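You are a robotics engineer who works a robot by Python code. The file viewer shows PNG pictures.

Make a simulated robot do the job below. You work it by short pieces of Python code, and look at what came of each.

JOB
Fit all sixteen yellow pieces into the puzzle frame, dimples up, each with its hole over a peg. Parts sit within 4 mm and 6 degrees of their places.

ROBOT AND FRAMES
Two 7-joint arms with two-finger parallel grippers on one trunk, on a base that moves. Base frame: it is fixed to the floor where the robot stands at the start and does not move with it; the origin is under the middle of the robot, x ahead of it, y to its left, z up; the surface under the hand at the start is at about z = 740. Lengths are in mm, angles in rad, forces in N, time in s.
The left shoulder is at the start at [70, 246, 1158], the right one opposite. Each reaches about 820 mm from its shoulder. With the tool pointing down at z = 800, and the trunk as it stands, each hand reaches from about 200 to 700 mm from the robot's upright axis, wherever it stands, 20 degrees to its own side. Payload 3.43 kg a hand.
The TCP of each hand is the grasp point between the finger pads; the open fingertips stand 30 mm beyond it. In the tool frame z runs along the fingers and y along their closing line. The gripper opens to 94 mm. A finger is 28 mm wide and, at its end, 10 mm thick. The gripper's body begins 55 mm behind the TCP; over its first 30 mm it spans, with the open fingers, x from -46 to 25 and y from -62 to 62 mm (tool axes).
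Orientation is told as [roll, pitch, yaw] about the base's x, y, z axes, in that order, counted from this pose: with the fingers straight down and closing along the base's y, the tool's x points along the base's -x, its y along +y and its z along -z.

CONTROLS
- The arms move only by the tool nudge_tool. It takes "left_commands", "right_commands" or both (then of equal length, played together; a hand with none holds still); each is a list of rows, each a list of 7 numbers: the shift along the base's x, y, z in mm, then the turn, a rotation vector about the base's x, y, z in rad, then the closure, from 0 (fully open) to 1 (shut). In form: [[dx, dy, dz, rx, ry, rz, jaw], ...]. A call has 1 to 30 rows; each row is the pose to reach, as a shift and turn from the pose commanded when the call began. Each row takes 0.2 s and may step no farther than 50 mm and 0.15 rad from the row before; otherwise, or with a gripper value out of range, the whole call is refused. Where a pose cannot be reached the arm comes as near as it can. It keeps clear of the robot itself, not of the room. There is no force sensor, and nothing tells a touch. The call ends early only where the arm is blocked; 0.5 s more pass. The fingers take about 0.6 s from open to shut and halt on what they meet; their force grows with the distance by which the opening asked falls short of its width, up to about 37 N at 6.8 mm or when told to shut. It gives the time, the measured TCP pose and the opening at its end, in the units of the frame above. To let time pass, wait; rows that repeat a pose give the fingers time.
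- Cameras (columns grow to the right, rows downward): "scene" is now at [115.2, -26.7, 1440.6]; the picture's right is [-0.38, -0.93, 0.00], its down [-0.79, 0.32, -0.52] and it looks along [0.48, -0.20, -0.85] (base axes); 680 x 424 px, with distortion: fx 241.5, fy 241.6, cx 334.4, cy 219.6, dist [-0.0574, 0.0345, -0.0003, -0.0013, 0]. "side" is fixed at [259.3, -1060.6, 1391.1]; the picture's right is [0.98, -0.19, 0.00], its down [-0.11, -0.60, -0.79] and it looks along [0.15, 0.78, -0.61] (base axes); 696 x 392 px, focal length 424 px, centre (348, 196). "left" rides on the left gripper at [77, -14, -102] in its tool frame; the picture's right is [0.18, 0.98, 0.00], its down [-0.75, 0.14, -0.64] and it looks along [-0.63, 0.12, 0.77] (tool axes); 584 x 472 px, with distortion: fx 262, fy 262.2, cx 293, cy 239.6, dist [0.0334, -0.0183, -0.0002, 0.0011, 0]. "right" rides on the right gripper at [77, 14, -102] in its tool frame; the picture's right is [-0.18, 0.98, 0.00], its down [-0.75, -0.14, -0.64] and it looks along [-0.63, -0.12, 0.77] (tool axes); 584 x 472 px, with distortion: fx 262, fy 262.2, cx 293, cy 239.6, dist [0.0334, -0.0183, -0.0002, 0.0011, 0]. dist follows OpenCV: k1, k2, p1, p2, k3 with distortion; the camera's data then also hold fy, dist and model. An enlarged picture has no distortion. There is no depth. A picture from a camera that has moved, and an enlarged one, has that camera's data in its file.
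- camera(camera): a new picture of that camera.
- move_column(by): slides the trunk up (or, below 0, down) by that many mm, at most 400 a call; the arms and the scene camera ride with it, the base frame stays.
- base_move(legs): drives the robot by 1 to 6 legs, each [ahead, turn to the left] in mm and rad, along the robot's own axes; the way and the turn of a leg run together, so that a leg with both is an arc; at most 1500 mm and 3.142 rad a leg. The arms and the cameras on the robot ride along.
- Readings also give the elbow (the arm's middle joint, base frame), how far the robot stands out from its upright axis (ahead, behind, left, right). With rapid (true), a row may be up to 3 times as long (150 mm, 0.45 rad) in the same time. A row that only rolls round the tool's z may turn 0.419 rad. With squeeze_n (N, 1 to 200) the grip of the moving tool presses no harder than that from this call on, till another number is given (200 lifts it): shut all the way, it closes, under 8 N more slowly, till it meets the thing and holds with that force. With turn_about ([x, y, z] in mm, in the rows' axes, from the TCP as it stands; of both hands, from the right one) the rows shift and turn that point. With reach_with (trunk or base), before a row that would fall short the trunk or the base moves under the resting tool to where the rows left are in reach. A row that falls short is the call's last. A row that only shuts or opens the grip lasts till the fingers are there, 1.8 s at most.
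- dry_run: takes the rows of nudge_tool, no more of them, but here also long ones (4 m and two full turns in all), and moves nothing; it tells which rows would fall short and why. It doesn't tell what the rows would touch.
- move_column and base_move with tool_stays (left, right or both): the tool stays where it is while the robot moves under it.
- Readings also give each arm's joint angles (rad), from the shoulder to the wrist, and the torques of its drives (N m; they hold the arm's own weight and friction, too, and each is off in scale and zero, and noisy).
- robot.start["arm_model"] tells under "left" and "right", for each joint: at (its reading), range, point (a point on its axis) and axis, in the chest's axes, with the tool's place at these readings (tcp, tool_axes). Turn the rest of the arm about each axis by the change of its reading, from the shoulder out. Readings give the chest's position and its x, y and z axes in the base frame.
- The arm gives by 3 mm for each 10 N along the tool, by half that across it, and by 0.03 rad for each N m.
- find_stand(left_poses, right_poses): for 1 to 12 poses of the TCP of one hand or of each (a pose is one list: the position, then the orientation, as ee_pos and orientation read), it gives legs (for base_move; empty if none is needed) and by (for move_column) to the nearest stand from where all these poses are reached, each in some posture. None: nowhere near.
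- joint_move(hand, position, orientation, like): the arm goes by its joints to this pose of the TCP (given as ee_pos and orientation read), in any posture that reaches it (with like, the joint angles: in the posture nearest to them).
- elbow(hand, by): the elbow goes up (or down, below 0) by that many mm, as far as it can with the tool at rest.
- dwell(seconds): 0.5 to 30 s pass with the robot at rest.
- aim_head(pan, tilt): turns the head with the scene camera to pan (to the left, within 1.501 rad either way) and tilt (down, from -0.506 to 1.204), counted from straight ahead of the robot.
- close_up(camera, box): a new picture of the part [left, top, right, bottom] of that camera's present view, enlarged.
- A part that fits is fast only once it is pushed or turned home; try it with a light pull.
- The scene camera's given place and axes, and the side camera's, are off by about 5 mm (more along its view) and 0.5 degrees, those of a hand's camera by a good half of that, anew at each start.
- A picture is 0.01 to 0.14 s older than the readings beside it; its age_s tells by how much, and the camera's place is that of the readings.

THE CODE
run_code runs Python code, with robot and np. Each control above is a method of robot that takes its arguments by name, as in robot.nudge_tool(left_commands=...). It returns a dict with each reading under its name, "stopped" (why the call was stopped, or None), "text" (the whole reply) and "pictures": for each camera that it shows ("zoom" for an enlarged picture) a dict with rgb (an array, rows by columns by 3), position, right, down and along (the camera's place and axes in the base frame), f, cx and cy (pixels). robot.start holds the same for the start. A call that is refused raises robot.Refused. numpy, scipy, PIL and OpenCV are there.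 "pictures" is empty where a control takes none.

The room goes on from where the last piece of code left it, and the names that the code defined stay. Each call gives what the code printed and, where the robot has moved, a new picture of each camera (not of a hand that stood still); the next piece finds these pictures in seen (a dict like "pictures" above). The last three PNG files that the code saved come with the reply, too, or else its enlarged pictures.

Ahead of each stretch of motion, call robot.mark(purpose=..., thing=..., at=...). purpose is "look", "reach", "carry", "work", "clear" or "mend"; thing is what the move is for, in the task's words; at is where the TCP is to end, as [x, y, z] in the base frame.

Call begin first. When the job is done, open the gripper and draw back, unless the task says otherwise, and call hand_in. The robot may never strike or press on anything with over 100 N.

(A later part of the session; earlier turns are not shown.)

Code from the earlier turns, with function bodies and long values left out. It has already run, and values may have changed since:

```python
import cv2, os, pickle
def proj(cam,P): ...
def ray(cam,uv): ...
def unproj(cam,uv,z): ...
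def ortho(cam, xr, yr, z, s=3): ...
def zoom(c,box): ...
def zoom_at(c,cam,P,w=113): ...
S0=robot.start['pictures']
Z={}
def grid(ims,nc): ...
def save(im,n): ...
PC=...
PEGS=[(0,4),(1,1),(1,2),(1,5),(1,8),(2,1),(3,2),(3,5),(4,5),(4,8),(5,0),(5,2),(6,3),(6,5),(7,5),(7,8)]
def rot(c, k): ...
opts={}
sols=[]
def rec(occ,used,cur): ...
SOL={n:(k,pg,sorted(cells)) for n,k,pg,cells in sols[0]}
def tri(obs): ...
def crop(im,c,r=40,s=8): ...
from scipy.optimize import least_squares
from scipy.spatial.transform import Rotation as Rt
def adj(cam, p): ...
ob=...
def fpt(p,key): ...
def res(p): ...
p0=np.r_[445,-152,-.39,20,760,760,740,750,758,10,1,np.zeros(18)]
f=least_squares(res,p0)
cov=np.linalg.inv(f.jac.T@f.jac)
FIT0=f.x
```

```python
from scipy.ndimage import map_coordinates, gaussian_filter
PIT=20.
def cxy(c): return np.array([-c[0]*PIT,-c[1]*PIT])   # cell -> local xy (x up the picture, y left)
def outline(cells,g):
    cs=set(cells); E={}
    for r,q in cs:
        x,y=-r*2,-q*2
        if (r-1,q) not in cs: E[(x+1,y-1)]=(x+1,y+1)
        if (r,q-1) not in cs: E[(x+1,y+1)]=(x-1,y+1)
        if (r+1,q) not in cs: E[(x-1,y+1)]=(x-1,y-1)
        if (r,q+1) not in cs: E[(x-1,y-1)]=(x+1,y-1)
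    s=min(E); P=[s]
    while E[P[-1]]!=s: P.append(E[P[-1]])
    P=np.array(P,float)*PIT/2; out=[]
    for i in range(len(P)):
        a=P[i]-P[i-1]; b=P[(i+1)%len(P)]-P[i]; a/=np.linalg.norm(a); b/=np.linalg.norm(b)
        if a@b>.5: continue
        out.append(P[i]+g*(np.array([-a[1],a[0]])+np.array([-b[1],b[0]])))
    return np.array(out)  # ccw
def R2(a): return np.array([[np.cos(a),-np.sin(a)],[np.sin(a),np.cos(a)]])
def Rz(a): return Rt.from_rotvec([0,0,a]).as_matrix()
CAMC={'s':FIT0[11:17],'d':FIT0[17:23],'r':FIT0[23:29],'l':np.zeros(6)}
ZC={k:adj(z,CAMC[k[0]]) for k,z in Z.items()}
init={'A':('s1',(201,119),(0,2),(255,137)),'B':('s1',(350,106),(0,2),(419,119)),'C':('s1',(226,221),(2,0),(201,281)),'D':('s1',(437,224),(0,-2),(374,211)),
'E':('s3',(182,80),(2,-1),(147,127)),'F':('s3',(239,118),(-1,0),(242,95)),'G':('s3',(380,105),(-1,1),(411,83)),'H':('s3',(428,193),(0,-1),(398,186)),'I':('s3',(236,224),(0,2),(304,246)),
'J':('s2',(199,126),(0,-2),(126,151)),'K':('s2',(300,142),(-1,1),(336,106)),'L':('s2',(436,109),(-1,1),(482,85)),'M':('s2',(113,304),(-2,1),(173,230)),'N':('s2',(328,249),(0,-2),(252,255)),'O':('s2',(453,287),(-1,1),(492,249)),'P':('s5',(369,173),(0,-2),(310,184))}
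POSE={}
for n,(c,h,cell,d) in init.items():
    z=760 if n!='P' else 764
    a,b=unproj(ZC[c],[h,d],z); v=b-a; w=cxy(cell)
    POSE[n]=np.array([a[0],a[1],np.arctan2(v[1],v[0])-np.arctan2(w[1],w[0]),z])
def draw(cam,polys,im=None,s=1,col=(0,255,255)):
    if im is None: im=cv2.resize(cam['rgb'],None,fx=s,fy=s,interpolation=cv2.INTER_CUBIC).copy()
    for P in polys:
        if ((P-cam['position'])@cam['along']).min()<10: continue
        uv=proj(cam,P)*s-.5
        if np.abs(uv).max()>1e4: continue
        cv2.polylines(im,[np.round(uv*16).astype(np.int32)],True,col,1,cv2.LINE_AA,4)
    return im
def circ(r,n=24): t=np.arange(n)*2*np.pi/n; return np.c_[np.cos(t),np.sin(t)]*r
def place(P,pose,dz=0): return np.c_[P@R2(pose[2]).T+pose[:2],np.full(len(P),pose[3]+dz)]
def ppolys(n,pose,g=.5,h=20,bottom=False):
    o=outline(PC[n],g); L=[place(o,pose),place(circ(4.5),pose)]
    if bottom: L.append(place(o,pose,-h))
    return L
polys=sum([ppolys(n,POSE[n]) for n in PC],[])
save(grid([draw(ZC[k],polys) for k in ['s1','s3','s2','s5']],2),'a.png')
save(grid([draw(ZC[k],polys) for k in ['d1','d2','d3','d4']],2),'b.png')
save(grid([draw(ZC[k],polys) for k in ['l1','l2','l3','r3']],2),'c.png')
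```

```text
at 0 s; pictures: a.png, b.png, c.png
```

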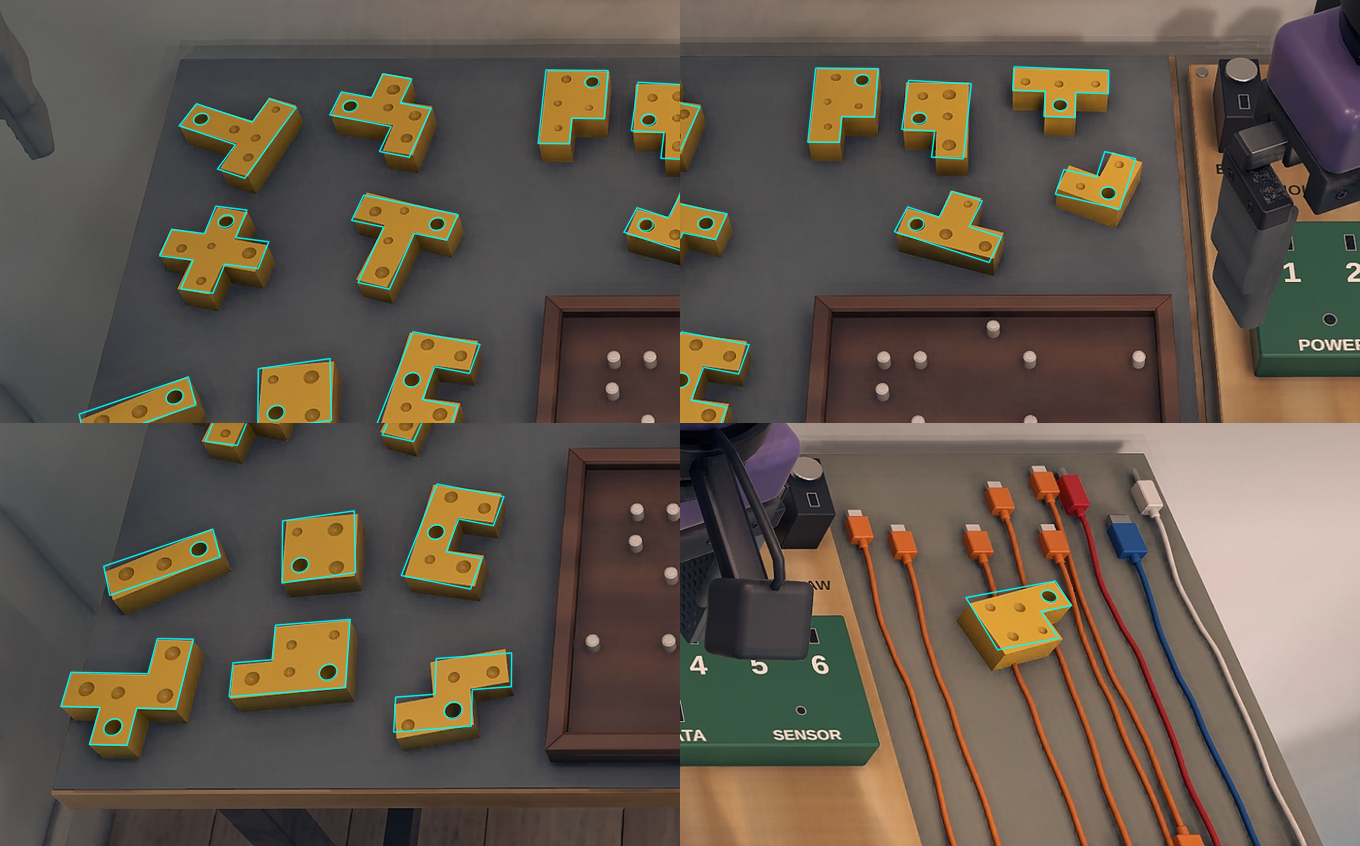

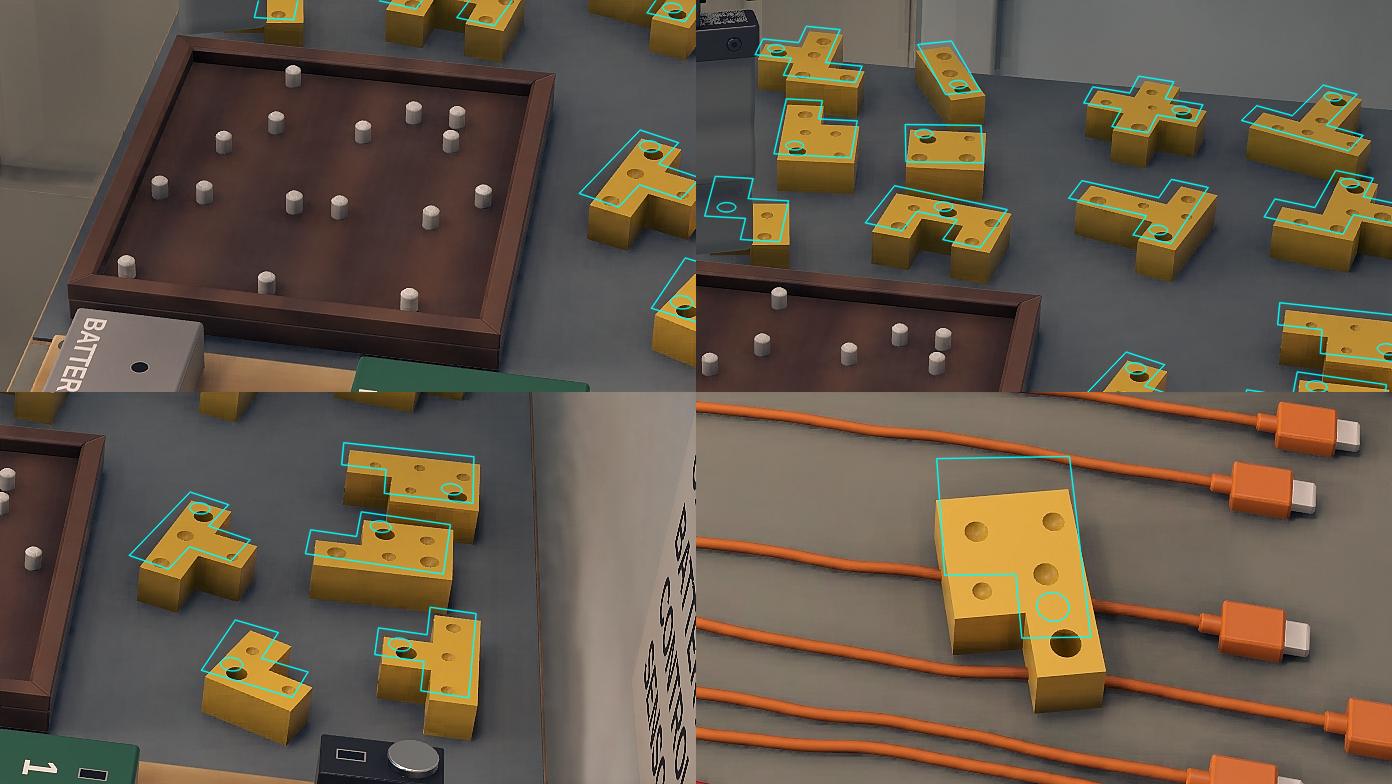

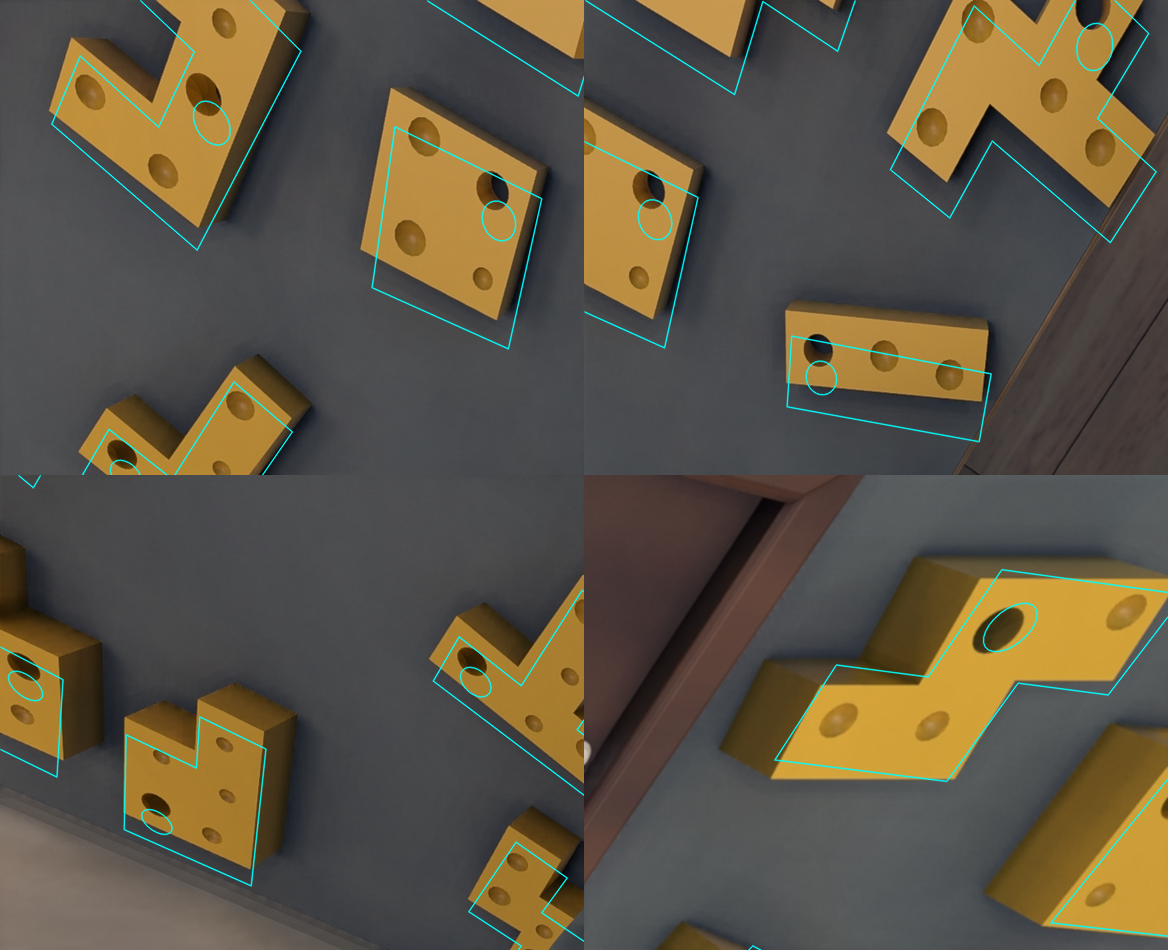

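```python
def chan(cam):
    if '_c' not in cam:
        im=cam['rgb'].astype(np.float32)
        cam['_c']=gaussian_filter(im[...,0]+0.5*im[...,1]-0.9*im[...,2],0.8)
        hsv=cv2.cvtColor(cam['rgb'],cv2.COLOR_RGB2HSV)
        cam['_y']=((hsv[...,0]>=13)&(hsv[...,0]<=30)&(hsv[...,1]>125)&(hsv[...,2]>95)).astype(np.float32)
    return cam['_c']
def samp(a,uv,order=1): return map_coordinates(a,[uv[...,1]-.5,uv[...,0]-.5],order=order,mode='constant',cval=np.nan)
def edge_samples(o,step=1.5,margin=1.5):
    P=[];N=[]
    for i in range(len(o)):
        a,b=o[i],o[(i+1)%len(o)]; L=np.linalg.norm(b-a); t=(b-a)/L
        for s in np.linspace(margin,L-margin,max(2,int(L/step))): P.append(a+t*s); N.append([t[1],-t[0]])
    return np.array(P),np.array(N)
def find_edges(cam,P3,N3,rng,minstep=18,needy=True,C=None):
    # search along the outward normal (in mm) for the fall of yellow brightness
    if C is None: C=chan(cam)
    else: chan(cam)
    ts=np.arange(-rng-.6,rng+.61,.05)
    uv=proj(cam,P3[:,None,:]+ts[None,:,None]*N3[:,None,:]); v=samp(C,uv); y=samp(cam['_y'],uv)
    ppm=np.linalg.norm(uv[:,-1]-uv[:,0],axis=1).mean()/(ts[-1]-ts[0]); k=int(np.clip(round(1.3/ppm/.05),2,11))
    g=np.full_like(v,np.nan); g[:,k:-k]=v[:,:-2*k]-v[:,2*k:]
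    yin=np.zeros_like(v); yin[:,2*k:]=y[:,:-2*k]
    ok=np.isfinite(v).all(1); g=np.nan_to_num(g)
    sc=g*((np.nan_to_num(yin)>.5) if needy else 1)*(np.abs(ts)<=rng)
    j=sc.argmax(1); gm=sc[np.arange(len(j)),j]; ok&=gm>minstep
    t=np.zeros(len(j))
    for i in np.where(ok)[0]:
        sl=slice(max(j[i]-2*k,0),j[i]+2*k+1); w=np.clip(g[i,sl]-.5*gm[i],0,None); t[i]=(w*ts[sl]).sum()/w.sum()
    return proj(cam,P3+t[:,None]*N3),ok,t
def coarse(cam,n,pose,R=10,A=.15,g=.5):
    C=chan(cam); P,N=edge_samples(outline(PC[n],g),2.5,2); best=(-1e9,None)
    d=np.arange(-R,R+.1,.75); D=np.stack(np.meshgrid(d,d),-1).reshape(-1,2); D=np.c_[D,np.zeros(len(D))]
    for a in np.arange(-A,A+1e-6,.025):
        q=pose+[0,0,a,0]; pi=place(P-.9*N,q); po=place(P+.9*N,q)
        ui=proj(cam,pi[None]+D[:,None]); uo=proj(cam,po[None]+D[:,None])
        s=np.nan_to_num(np.clip(samp(C,ui)-samp(C,uo),-30,50)*samp(cam['_y'],ui)).mean(1)
        i=s.argmax()
        if s[i]>best[0]: best=(s[i],q+[D[i,0],D[i,1],0,0])
    return best
def fit_piece(cam,n,pose,g=.5,rngs=(1.5,.8,.6),freeg=False):
    P,N=edge_samples(outline(PC[n],0),1.5,2.2); pose=pose.copy()
    for rng in rngs:
        N3=np.c_[N@R2(pose[2]).T,np.zeros(len(N))]
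        uv,ok,t=find_edges(cam,place(P-g*N,pose),N3,rng)
        if ok.sum()<12: return None
        W=unproj(cam,uv[ok],pose[3])[:,:2]
        def r(p): return (((W-p[:2])@R2(p[2])-P[ok])*N[ok]).sum(1)+(p[3] if freeg else g)
        f=least_squares(r,np.r_[pose[:3],g],loss='soft_l1',f_scale=.12); pose[:3]=f.x[:3]
        if freeg: g=f.x[3]
    inl=np.abs(f.fun)<.35
    return dict(pose=pose,g=g,uv=uv[ok][inl],P=P[ok][inl],N=N[ok][inl],rms=np.sqrt(np.mean(f.fun[inl]**2)),frac=inl.sum()/len(P))
EO=[]
for k,cam in ZC.items():
    for n in PC:
        uv=proj(cam,place(outline(PC[n],0),POSE[n])); H,W=cam['rgb'].shape[:2]
        if ((uv[:,0]>0)&(uv[:,0]<W)&(uv[:,1]>0)&(uv[:,1]<H)).mean()<.7: continue
        s,q=coarse(cam,n,POSE[n],R=12 if n!='P' else 18)
        o=fit_piece(cam,n,q,freeg=True)
        if o is None: print(k,n,'none'); continue
        print(k,n,round(s),np.round(o['pose']-POSE[n],2),'g %.2f rms %.2f frac %.2f'%(o['g'],o['rms'],o['frac']))
        if o['frac']>.6: EO.append((k,n,o))
```

```text
s1 A 50 [-0.26 -0.16  0.03  0.  ] g 0.50 rms 0.03 frac 1.00
s1 B 50 [-0.53 -0.29  0.04  0.  ] g 0.49 rms 0.04 frac 1.00
s1 C 50 [-1.21 -0.04 -0.05  0.  ] g 0.50 rms 0.04 frac 1.00
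s1 D 50 [-0.31 -0.42 -0.05  0.  ] g 0.50 rms 0.03 frac 1.00
s1 E 49 [-0.8  -0.72 -0.01  0.  ] g 0.46 rms 0.03 frac 1.00
s1 J 33 [-0.21 -0.33  0.07  0.  ] g 0.51 rms 0.02 frac 0.64
s1 K 37 [-0.42 -0.28 -0.07  0.  ] g 0.48 rms 0.02 frac 0.72
s1 L 40 [-0.16 -0.21  0.06  0.  ] g 0.47 rms 0.03 frac 0.80
s2 J 50 [-0.27 -0.24  0.07  0.  ] g 0.50 rms 0.02 frac 1.00
s2 K 50 [-0.4  -0.15 -0.07  0.  ] g 0.51 rms 0.02 frac 1.00
s2 L 50 [-0.11 -0.03  0.06  0.  ] g 0.51 rms 0.04 frac 1.00
s2 M 50 [-0.49  0.22 -0.01  0.  ] g 0.52 rms 0.04 frac 1.00
s2 N 50 [-0.56 -0.21  0.02  0.  ] g 0.53 rms 0.03 frac 1.00
s2 O 50 [-0.65 -0.12  0.11  0.  ] g 0.50 rms 0.03 frac 1.00
s3 E 50 [-0.68 -0.54 -0.01  0.  ] g 0.47 rms 0.02 frac 1.00
s3 F 50 [-1.16 -0.05  0.07  0.  ] g 0.43 rms 0.04 frac 1.00
s3 G 50 [-0.26 -0.13  0.03  0.  ] g 0.48 rms 0.03 frac 1.00
s3 H 50 [-0.43 -0.38 -0.14  0.  ] g 0.50 rms 0.04 frac 1.00
s3 I 50 [-1.03 -0.49  0.07  0.  ] g 0.49 rms 0.03 frac 1.00
s3 L 27 [-0.08 -0.09  0.07  0.  ] g 0.45 rms 0.04 frac 0.55
s4 L 34 [-0.21 -0.08  0.06  0.  ] g 0.49 rms 0.04 frac 0.67
s5 P 48 [-0.56 -0.07  0.08  0.  ] g 0.62 rms 0.06 frac 0.99
r1 L 50 [ 0.46 -1.99  0.06  0.  ] g 0.35 rms 0.04 frac 1.00
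r3 O 49 [ 0.05 -2.08  0.11  0.  ] g 0.52 rms 0.05 frac 0.96
l1 K 50 [-6.58 -1.55 -0.06  0.  ] g 0.64 rms 0.02 frac 1.00
l1 L 35 [-5.81 -0.93  0.08  0.  ] g 0.56 rms 0.06 frac 0.67
l2 J 50 [-6.98 -1.83  0.08  0.  ] g 0.57 rms 0.07 frac 1.00
l2 M 38 [-7.34 -2.32  0.    0.  ] g 0.56 rms 0.12 frac 0.74
l3 E 50 [-6.31  2.01  0.01  0.  ] g 0.71 rms 0.09 frac 0.90
l4 B 29 [-7.52  1.42  0.05  0.  ] g 0.57 rms 0.14 frac 0.60
l4 C 50 [-8.4  -0.24 -0.04  0.  ] g 0.56 rms 0.13 frac 1.00
l4 D 50 [-6.32  0.03 -0.04  0.  ] g 0.59 rms 0.08 frac 0.92
d1 I 45 [-0.17 -6.24  0.07  0.  ] g 0.47 rms 0.03 frac 0.87
d2 A 46 [ 1.08 -5.94  0.03  0.  ] g 0.47 rms 0.04 frac 0.92
d2 B 40 [ 0.75 -6.01  0.04  0.  ] g 0.45 rms 0.05 frac 0.81
d2 C 47 [-0.01 -5.79 -0.05  0.  ] g 0.47 rms 0.04 frac 0.94
d2 D 49 [ 0.8  -6.12 -0.05  0.  ] g 0.47 rms 0.04 frac 0.98
d2 J 49 [ 0.79 -6.    0.07  0.  ] g 0.46 rms 0.03 frac 0.99
d2 K 48 [ 0.66 -5.96 -0.07  0.  ] g 0.49 rms 0.04 frac 0.95
d2 L 50 [ 0.85 -5.88  0.06  0.  ] g 0.48 rms 0.04 frac 1.00
d2 M 47 [ 0.57 -5.6  -0.01  0.  ] g 0.47 rms 0.05 frac 0.98
d2 N 49 [ 0.42 -6.04  0.02  0.  ] g 0.46 rms 0.05 frac 0.96
d2 O 22 [ 0.59 -6.23  0.12  0.  ] g 0.99 rms 0.16 frac 0.50
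d3 E 49 [ 0.27 -6.25 -0.01  0.  ] g 0.45 rms 0.05 frac 0.99
d3 F 50 [-0.27 -5.74  0.06  0.  ] g 0.47 rms 0.06 frac 1.00
d3 G 50 [ 0.45 -5.89  0.03  0.  ] g 0.42 rms 0.07 frac 1.00
d3 H 50 [ 0.29 -6.16 -0.14  0.  ] g 0.48 rms 0.04 frac 1.00
d3 I 50 [-0.17 -6.23  0.07  0.  ] g 0.48 rms 0.03 frac 1.00
d4 P 50 [  0.54 -11.75   0.08   0.  ] g 0.63 rms 0.09 frac 0.98
at 0 s; pictures: none, as the robot has not moved
```

```python
names=list(PC); cams='sdrl'
def unpack(p):
    F=p[:11]; C={c:p[11+6*i:17+6*i] for i,c in enumerate(cams)}; zt,zP,g=p[35:38]
    PO={n:np.r_[p[38+3*i:41+3*i],zP if n=='P' else zt] for i,n in enumerate(names)}
    return F,C,g,PO
def res2(p):
    F,C,g,PO=unpack(p); r=[]; cc={k:adj(z,C[k[0]]) for k,z in Z.items()}
    for c,o in ob.items():
        for k,uv in o.items(): r+=list((proj(cc[c],fpt(F,k))-np.array(uv)/2)/0.7)
    for k,n,o in EO:
        W=unproj(cc[k],o['uv'],PO[n][3])[:,:2]
        r+=list(((((W-PO[n][:2])@R2(PO[n][2])-o['P'])*o['N']).sum(1)+g)/0.3)
    for c in cams:
        s=0.55 if c in 'rl' else 1; r+=list(C[c][:3]/(4*s))+list(C[c][3:]/(0.007*s))
    r.append((F[3]-20)/.01)
    return np.array(r)
p0=np.r_[FIT0[:11],np.concatenate([CAMC[c] for c in cams]),757,757,.5,np.concatenate([POSE[n][:3] for n in names])]
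f=least_squares(res2,p0,loss='soft_l1',x_scale='jac'); F0,CAMC,g,POSE=unpack(f.x)
np.set_printoptions(suppress=True,precision=3,linewidth=160)
print(F0,g,f.x[35:37],np.sqrt(np.mean(f.fun**2)));print(CAMC); print({n:np.round(p,2) for n,p in POSE.items()})
ZC={k:adj(z,CAMC[k[0]]) for k,z in Z.items()}
polys=sum([ppolys(n,POSE[n],h=18,bottom=True) for n in PC],[])
save(draw(ZC['d3'],polys,s=2),'a.png'); save(draw(ZC['d4'],polys,s=2),'b.png'); save(grid([draw(ZC[k],polys) for k in ['l1','l2','l3','r3']],2),'c.png')
```

```text
[ 441.834 -156.232   -0.378   19.965  760.044  759.446  741.325  751.888  758.325   10.057    0.004] 0.4439957158141625 [757.521 757.378] 0.2277346975702938
{'s': array([-3.731, -5.987, -0.463,  0.   , -0.003,  0.008]), 'd': array([-0.065,  1.16 ,  0.182,  0.004,  0.002,  0.004]), 'r': array([-0.952, -0.146, -0.201, -0.002,  0.005,  0.001]), 'l': array([ 2.751,  0.877,  0.286, -0.002, -0.005, -0.007])}
{'A': array([766.31,  60.09,  -0.73, 757.52]), 'B': array([742.1 , -27.65,  -0.57, 757.52]), 'C': array([682.39,  61.37,  -0.58, 757.52]), 'D': array([635.13, -53.37,  -0.67, 757.52]), 'E': array([ 704.73, -173.24,   -0.4 ,  757.52]), 'F': array([ 662.42, -195.18,   -0.38,  757.52]), 'G': array([ 640.77, -279.13,   -0.4 ,  757.52]), 'H': array([ 568.  , -279.37,   -0.81,  757.52]), 'I': array([ 588.38, -166.81,   -0.68,  757.52]), 'J': array([576.18, 110.59,   0.09, 757.52]), 'K': array([545.77,  61.59,  -0.28, 757.52]), 'L': array([538.56, -12.  ,  -0.53, 757.52]), 'M': array([488.64, 170.13,  -0.41, 757.52]), 'N': array([477.89,  61.7 ,  -0.28, 757.52]), 'O': array([433.28,   7.29,  -0.18, 757.52]), 'P': array([ 401.95, -677.63,   -0.09,  757.38])}
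at 0 s; pictures: a.png, b.png, c.png
```

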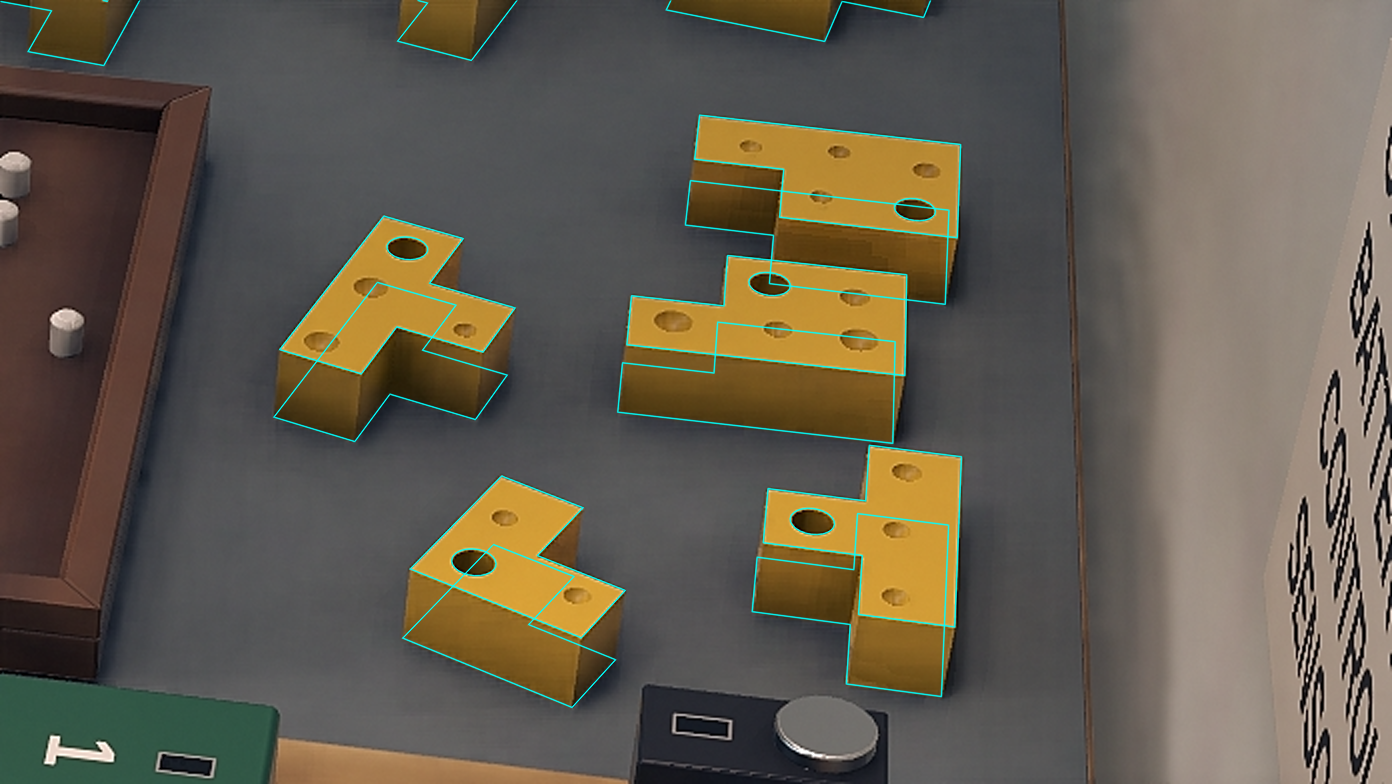

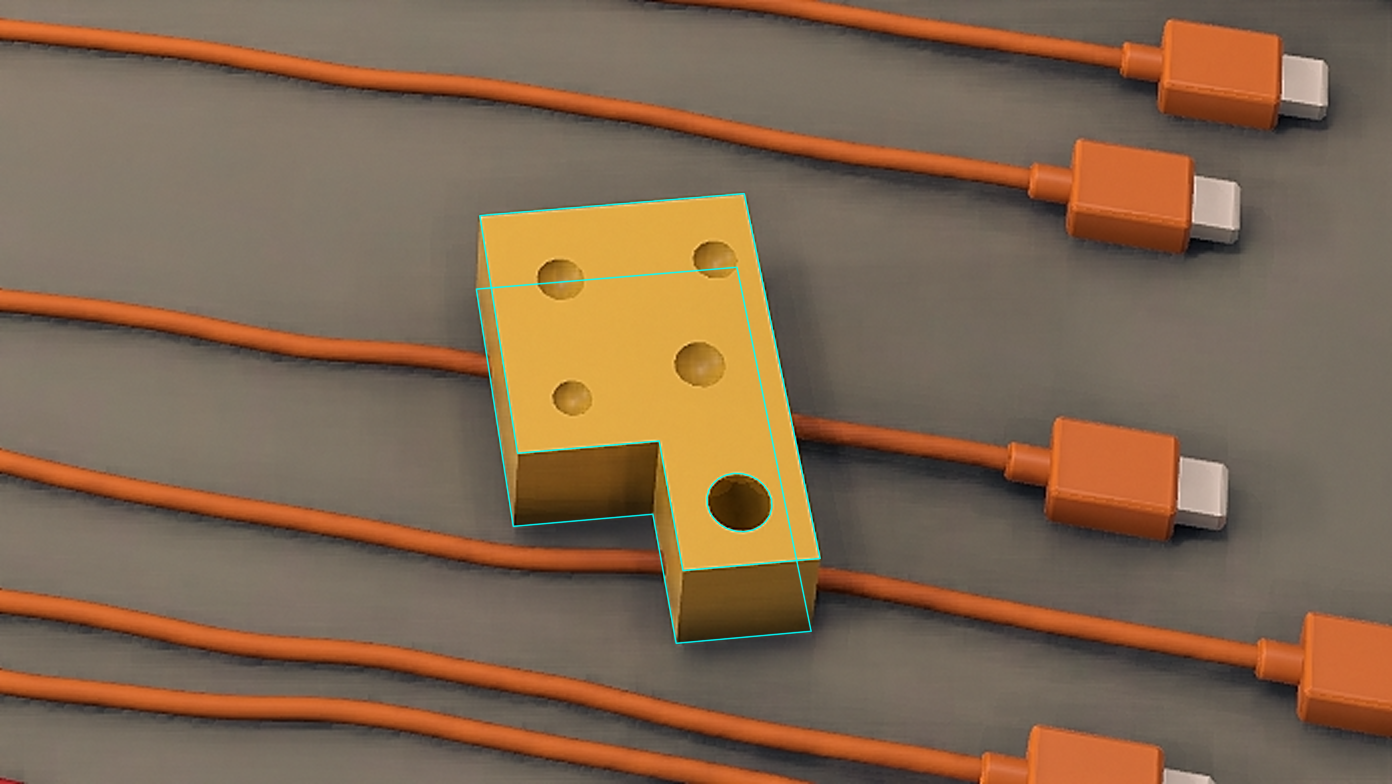

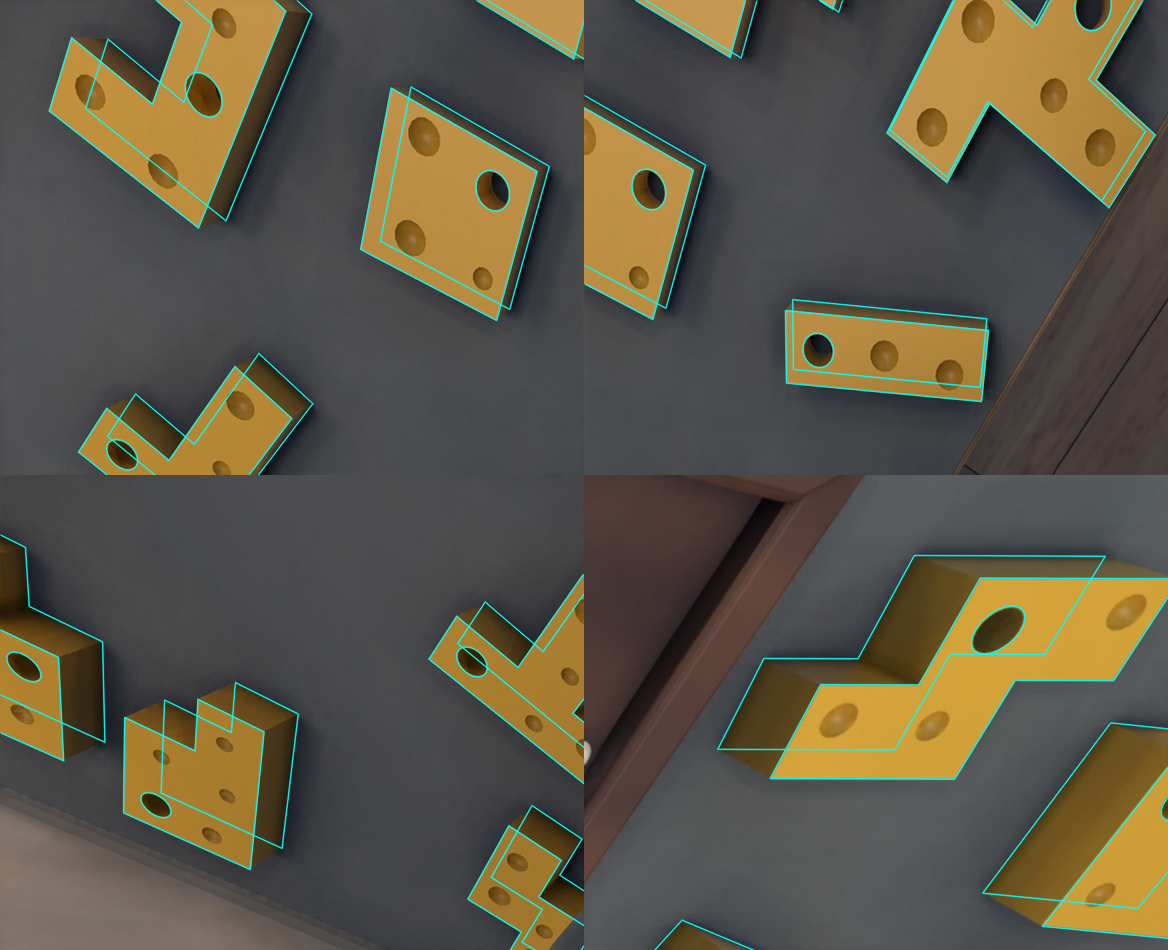

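```python
Z2={}
Z2['a']=zoom('side',[270,50,410,160]); Z2['b']=zoom('scene',[130,125,243,215]); Z2['c']=zoom('side',[260,0,460,130]); Z2['d']=zoom('scene',[350,110,470,220])
save(grid([Z2[k]['rgb'] for k in 'abcd'],2),'a.png')
Z2['e']=zoom('right',[90,170,260,340]); Z2['f']=zoom('right',[350,140,520,310]); Z2['g']=zoom('left',[70,140,240,310]); Z2['h']=zoom('left',[330,170,500,340])
save(grid([Z2[k]['rgb'] for k in 'efgh'],2),'b.png')
save(np.vstack([cv2.resize(S0['scene']['rgb'],(1360,848)),cv2.resize(S0['side']['rgb'],(1392,784))[:,:1360]]),'c.png')
```

```text
at 0 s; pictures: a.png, b.png, c.png
```

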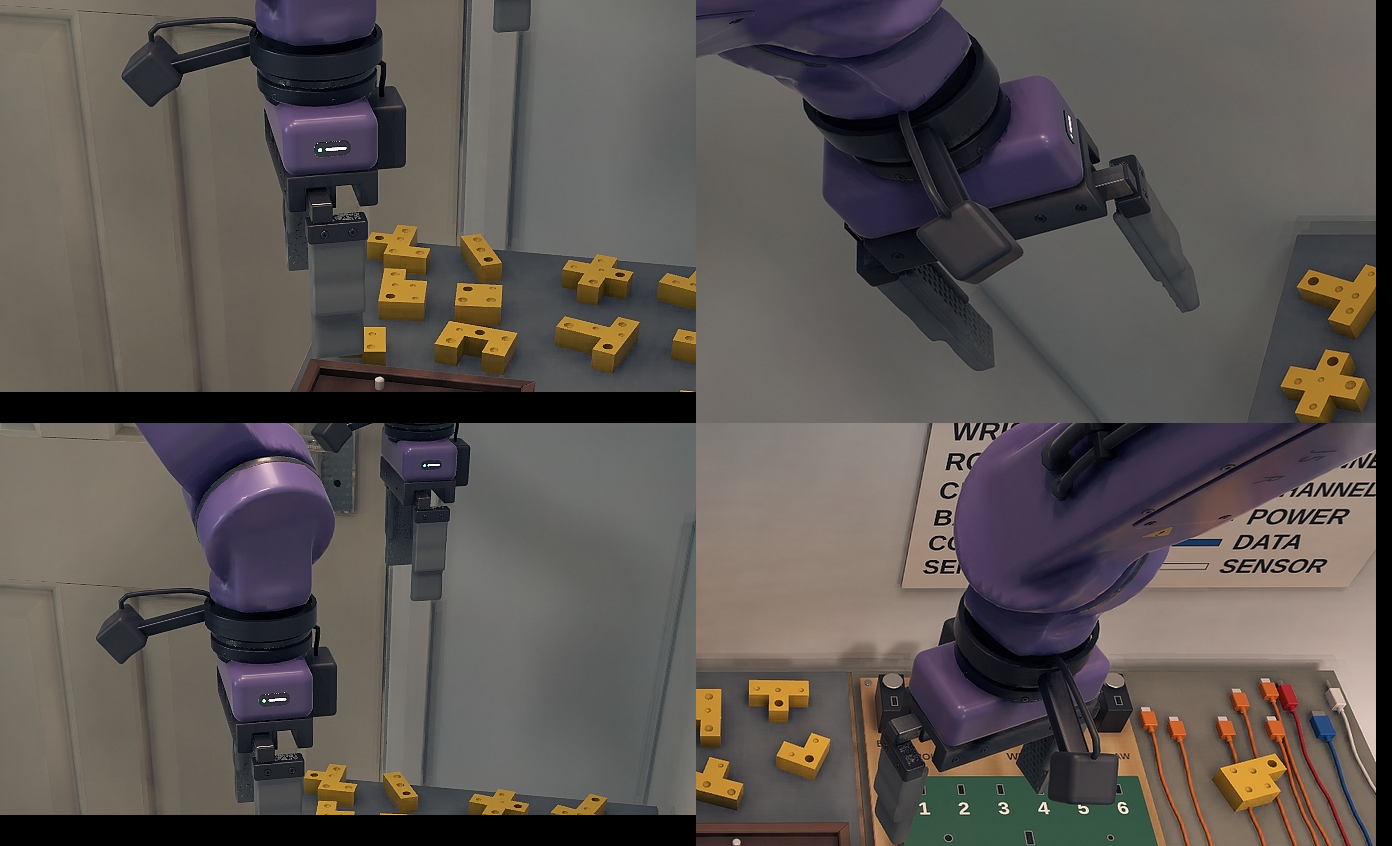

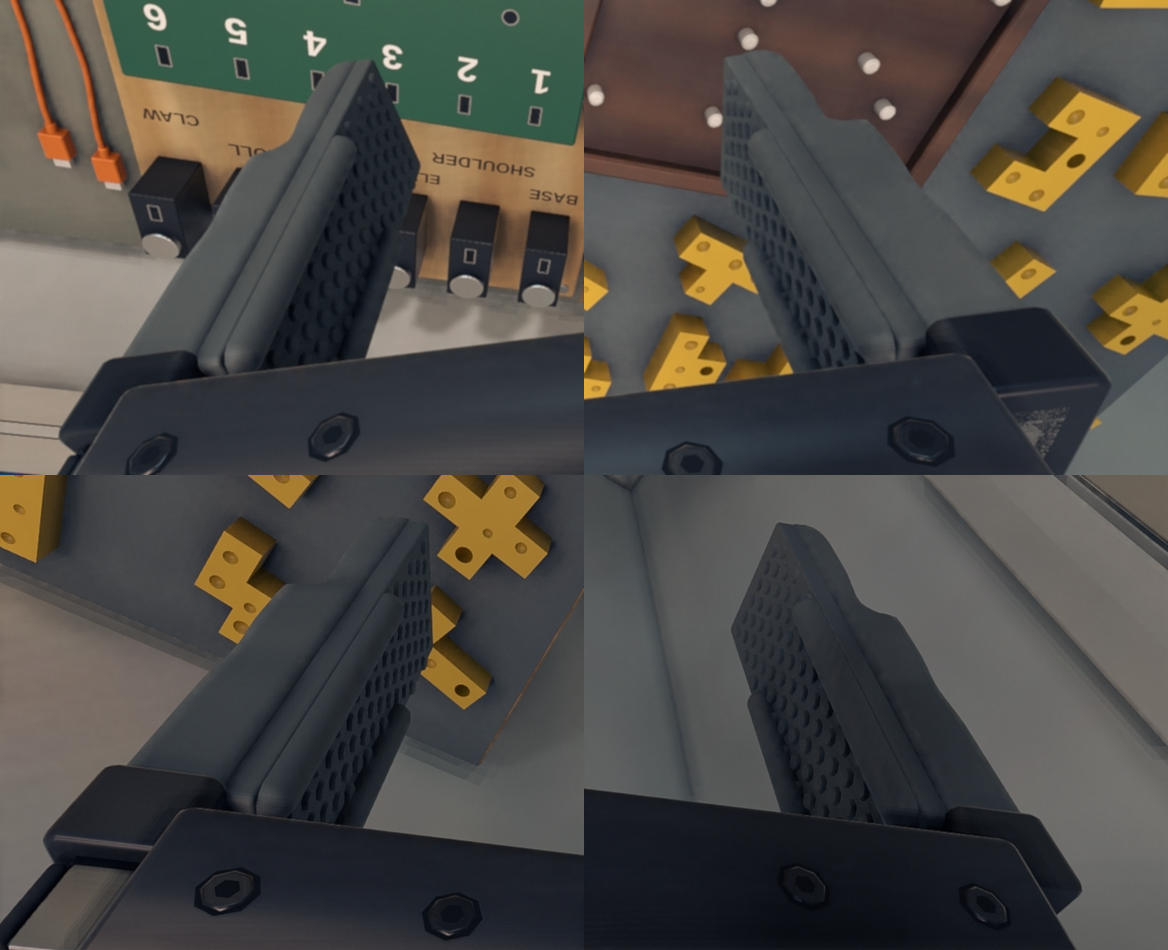

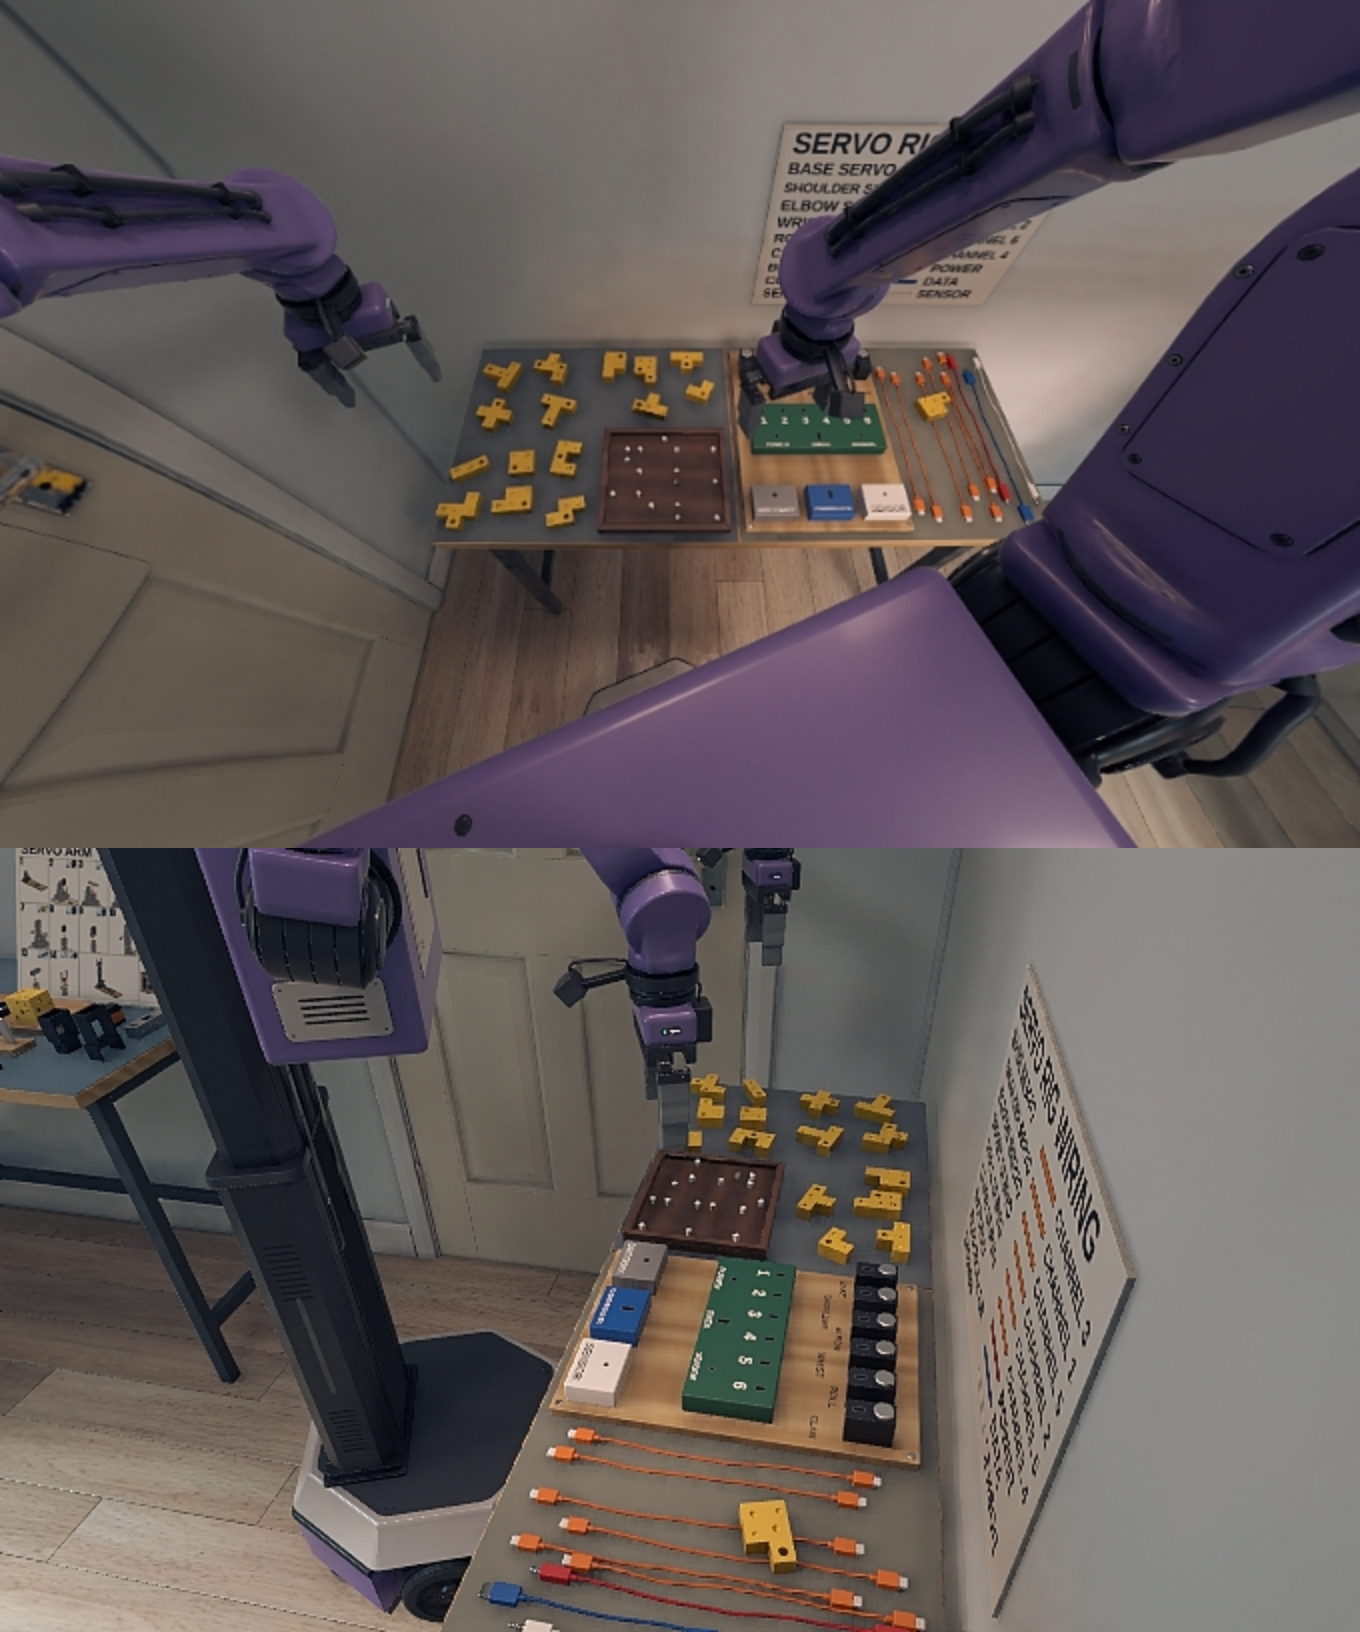

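```python
SC=adj(S0['scene'],CAMC['s']); SD=adj(S0['side'],CAMC['d'])
A0=F0[2]
def uvw(P): P=np.atleast_2d(P); return np.round(np.c_[P[:,:2]@R2(A0),P[:,2]],1)
for a,b in [((784,123),(1028,117)),((752,303),(962,457)),((985,304),(993,768))]:
    p,e=tri([(SC,np.array(a)/2),(SD,np.array(b)/2)]); print('poster',uvw(p),e)
print('table corners',uvw(unproj(SC,np.array([(482,349),(435,544),(976,348)])/2,739.5)))
print('legs on floor',uvw(unproj(SC,np.array([(557,612),(547,588),(880,583)])/2,0)))
print('leg top',uvw(unproj(SC,np.array([(492,549),(520,549),(945,550)])/2,600)))
print('left wall floor',uvw(unproj(SC,np.array([(437,607),(393,785)])/2,0)), uvw(unproj(SD,np.array([(420,1255-848),(620,1270-848)])/2,0)))
print('base pts',uvw(unproj(SC,np.array([(677,658),(593,692)])/2,250)))
print('frame',uvw(np.r_[F0[:2],0]))
for n in PC:
    o=uvw(place(outline(PC[n],.5),POSE[n])); print(n,o[:,:2].min(0),o[:,:2].max(0),round(POSE[n][2]-A0,2),SOL[n][0])
def toolR(o): return Rt.from_euler('xyz',o).as_matrix()@np.diag([-1.,1,-1])
for h in ['left','right']:
    R=toolR(robot.start[h+'_orientation']); t=np.array(robot.start[h+'_ee_pos']); c=S0[h]
    print(h,R.T@(c['position']-t),R.T@c['right'],R.T@c['down'],R.T@c['along'])
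for i in range(3):
    r=robot.camera(camera='left'); print(r['text'][:200], r['pictures']['left']['position'], list(r.keys()))
```

```text
poster [[ 770.  -137.3 1139.5]] [array([0. , 0.4]), array([ 0.3, -0.5])]
poster [[ 793.9 -155.7  792. ]] [array([2.1, 5.3]), array([ 7.7, -6.4])]
poster [[ 767.4 -559.4  844.6]] [array([-0.1, -0.2]), array([-0.6,  0.3])]
table corners [[ 755.4  372.9  739.5]
 [ 361.9  366.2  739.5]
 [ 756.9 -597.   739.5]]
legs on floor [[ 418.3  334.6    0. ]
 [ 487.3  372.1    0. ]
 [ 495.6 -622.     0. ]]
leg top [[ 402.   330.2  600. ]
 [ 402.2  279.2  600. ]
 [ 395.2 -492.   600. ]]
left wall floor [[430.3 688.5   0. ]
 [  3.  692.8   0. ]] [[-425.8  689.6    0. ]
 [ 109.5  729.4    0. ]]
base pts [[263.3  -7.3 250. ]
 [193.4 179.3 250. ]]
frame [[468.3  17.8   0. ]]
A [645.4 282. ] [707.4 350.7] -0.35 3
B [661.5 197.7] [726.9 259.2] -0.19 0
C [561.2 282.1] [622.9 343.7] -0.21 3
D [565.6 172.9] [633.3 234.9] -0.29 3
E [669.7  89.3] [729.1 129.6] -0.02 0
F [658.   33.3] [717.3  72.5] -0.01 1
G [688.8 -53.3] [728.8   6.2] -0.03 0
H [618.4 -71. ] [661.8 -19.3] -0.43 1
I [584.5  12. ] [633.4  73.9] -0.3 3
J [463.8 302.6] [507.5 363.8] 0.47 2
K [474.2 228.3] [516.8 270.9] 0.1 3
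L [471.4 153.9] [535.6 201.4] -0.15 0
M [381.6 307.3] [440.5 367.6] -0.03 2
N [407.  223.3] [451.7 283.9] 0.1 0
O [385.  139.7] [434.6 197.4] 0.19 3
P [ 581.2 -493.3] [ 635.4 -431.4] 0.29 3
left [  80.317  -14.721 -101.225] [ 0.184  0.983 -0.001] [-0.753  0.14  -0.642] [-0.631  0.119  0.766]
right [  74.188   14.573 -101.066] [-0.183  0.983 -0.003] [-0.752 -0.142 -0.644] [-0.633 -0.116  0.765]
taken [ 503.   136.2 1099.8] ['stopped', 'text', 'taken', 'pictures']
taken [ 503.   136.2 1099.8] ['stopped', 'text', 'taken', 'pictures']
taken [ 503.   136.2 1099.8] ['stopped', 'text', 'taken', 'pictures']
at 0 s; pictures: none, as the robot has not moved
```

```python
def tocam_tool(cam,R,t):
    c={k:v for k,v in cam.items() if not k.startswith('_')}; c['position']=R.T@(cam['position']-t)
    for k in ['right','down','along']: c[k]=R.T@cam[k]
    return c
for k,h,y,pts in [('e','right',-47,[(370,60),(419,163),(340,66),(271,153),(345,137)]),('f','right',47,[(142,58),(138,180),(195,55),(283,120),(172,133)]),('g','left',-47,[(425,46),(432,175),(388,120),(409,235)]),('h','left',47,[(195,48),(147,155),(222,122),(165,222)])]:
    R=toolR(robot.start[h+'_orientation']); t=np.array(robot.start[h+'_ee_pos'])
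    for nm,pos in [('given',None),('nominal',np.array([77,-14 if h=='left' else 14,-102.]))]:
        c=tocam_tool(Z2[k],R,t)
        if pos is not None: c['position']=pos
        d=ray(c,pts); P=c['position']+d*((y-c['position'][1])/d[:,1])[:,None]
        print(k,nm,np.round(P[:,[0,2]],1).tolist())
c=adj(Z2['c'],CAMC['d'])
d=ray(c,[(335,98),(335,260),(97,215),(198,90)]); y=-286
print(c['position']+d*((y-c['position'][1])/d[:,1])[:,None]-np.array(robot.start['right_ee_pos']))
c=adj(Z2['a'],CAMC['d'])
d=ray(c,[(314,358),(363,358),(309,245),(365,245),(312,318),(364,318)]); y=-286-57
print(c['position']+d*((y-c['position'][1])/d[:,1])[:,None]-np.array(robot.start['right_ee_pos']))
z=zoom('side',[315,95,375,160]); save(cv2.resize(z['rgb'],None,fx=2,fy=2,interpolation=cv2.INTER_CUBIC),'a.png')
```

```text
e given [[11.3, 27.2], [-15.5, 28.0], [17.0, 15.2], [20.2, -15.0], [8.2, 5.4]]
e nominal [[14.7, 25.1], [-11.8, 25.9], [20.4, 13.2], [23.5, -16.8], [11.7, 3.4]]
f given [[13.6, 22.6], [-12.3, 23.0], [26.0, -4.6], [31.1, -32.6], [9.3, 3.4]]
f nominal [[15.3, 23.8], [-11.1, 24.3], [27.9, -3.8], [33.2, -32.3], [11.0, 4.3]]
g given [[23.7, 19.0], [-3.4, 20.9], [21.2, -2.5], [-5.6, 4.4]]
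g nominal [[19.1, 20.9], [-8.6, 22.9], [16.5, -1.0], [-10.9, 6.0]]
h given [[17.3, 32.5], [-10.6, 32.8], [14.9, 9.4], [-12.1, 11.7]]
h nominal [[14.7, 30.2], [-12.8, 30.4], [12.3, 7.3], [-14.3, 9.6]]
[[  47.271    1.1    176.869]
 [  48.105    1.1     74.549]
 [-101.026    1.1    115.528]
 [ -34.8      1.1    186.084]]
[[-13.514 -55.9   -30.681]
 [ 14.158 -55.9   -33.842]
 [-14.2   -55.9    38.895]
 [ 15.841 -55.9    35.993]
 [-13.891 -55.9    -5.209]
 [ 14.936 -55.9    -8.315]]
at 0 s; pictures: a.png
```

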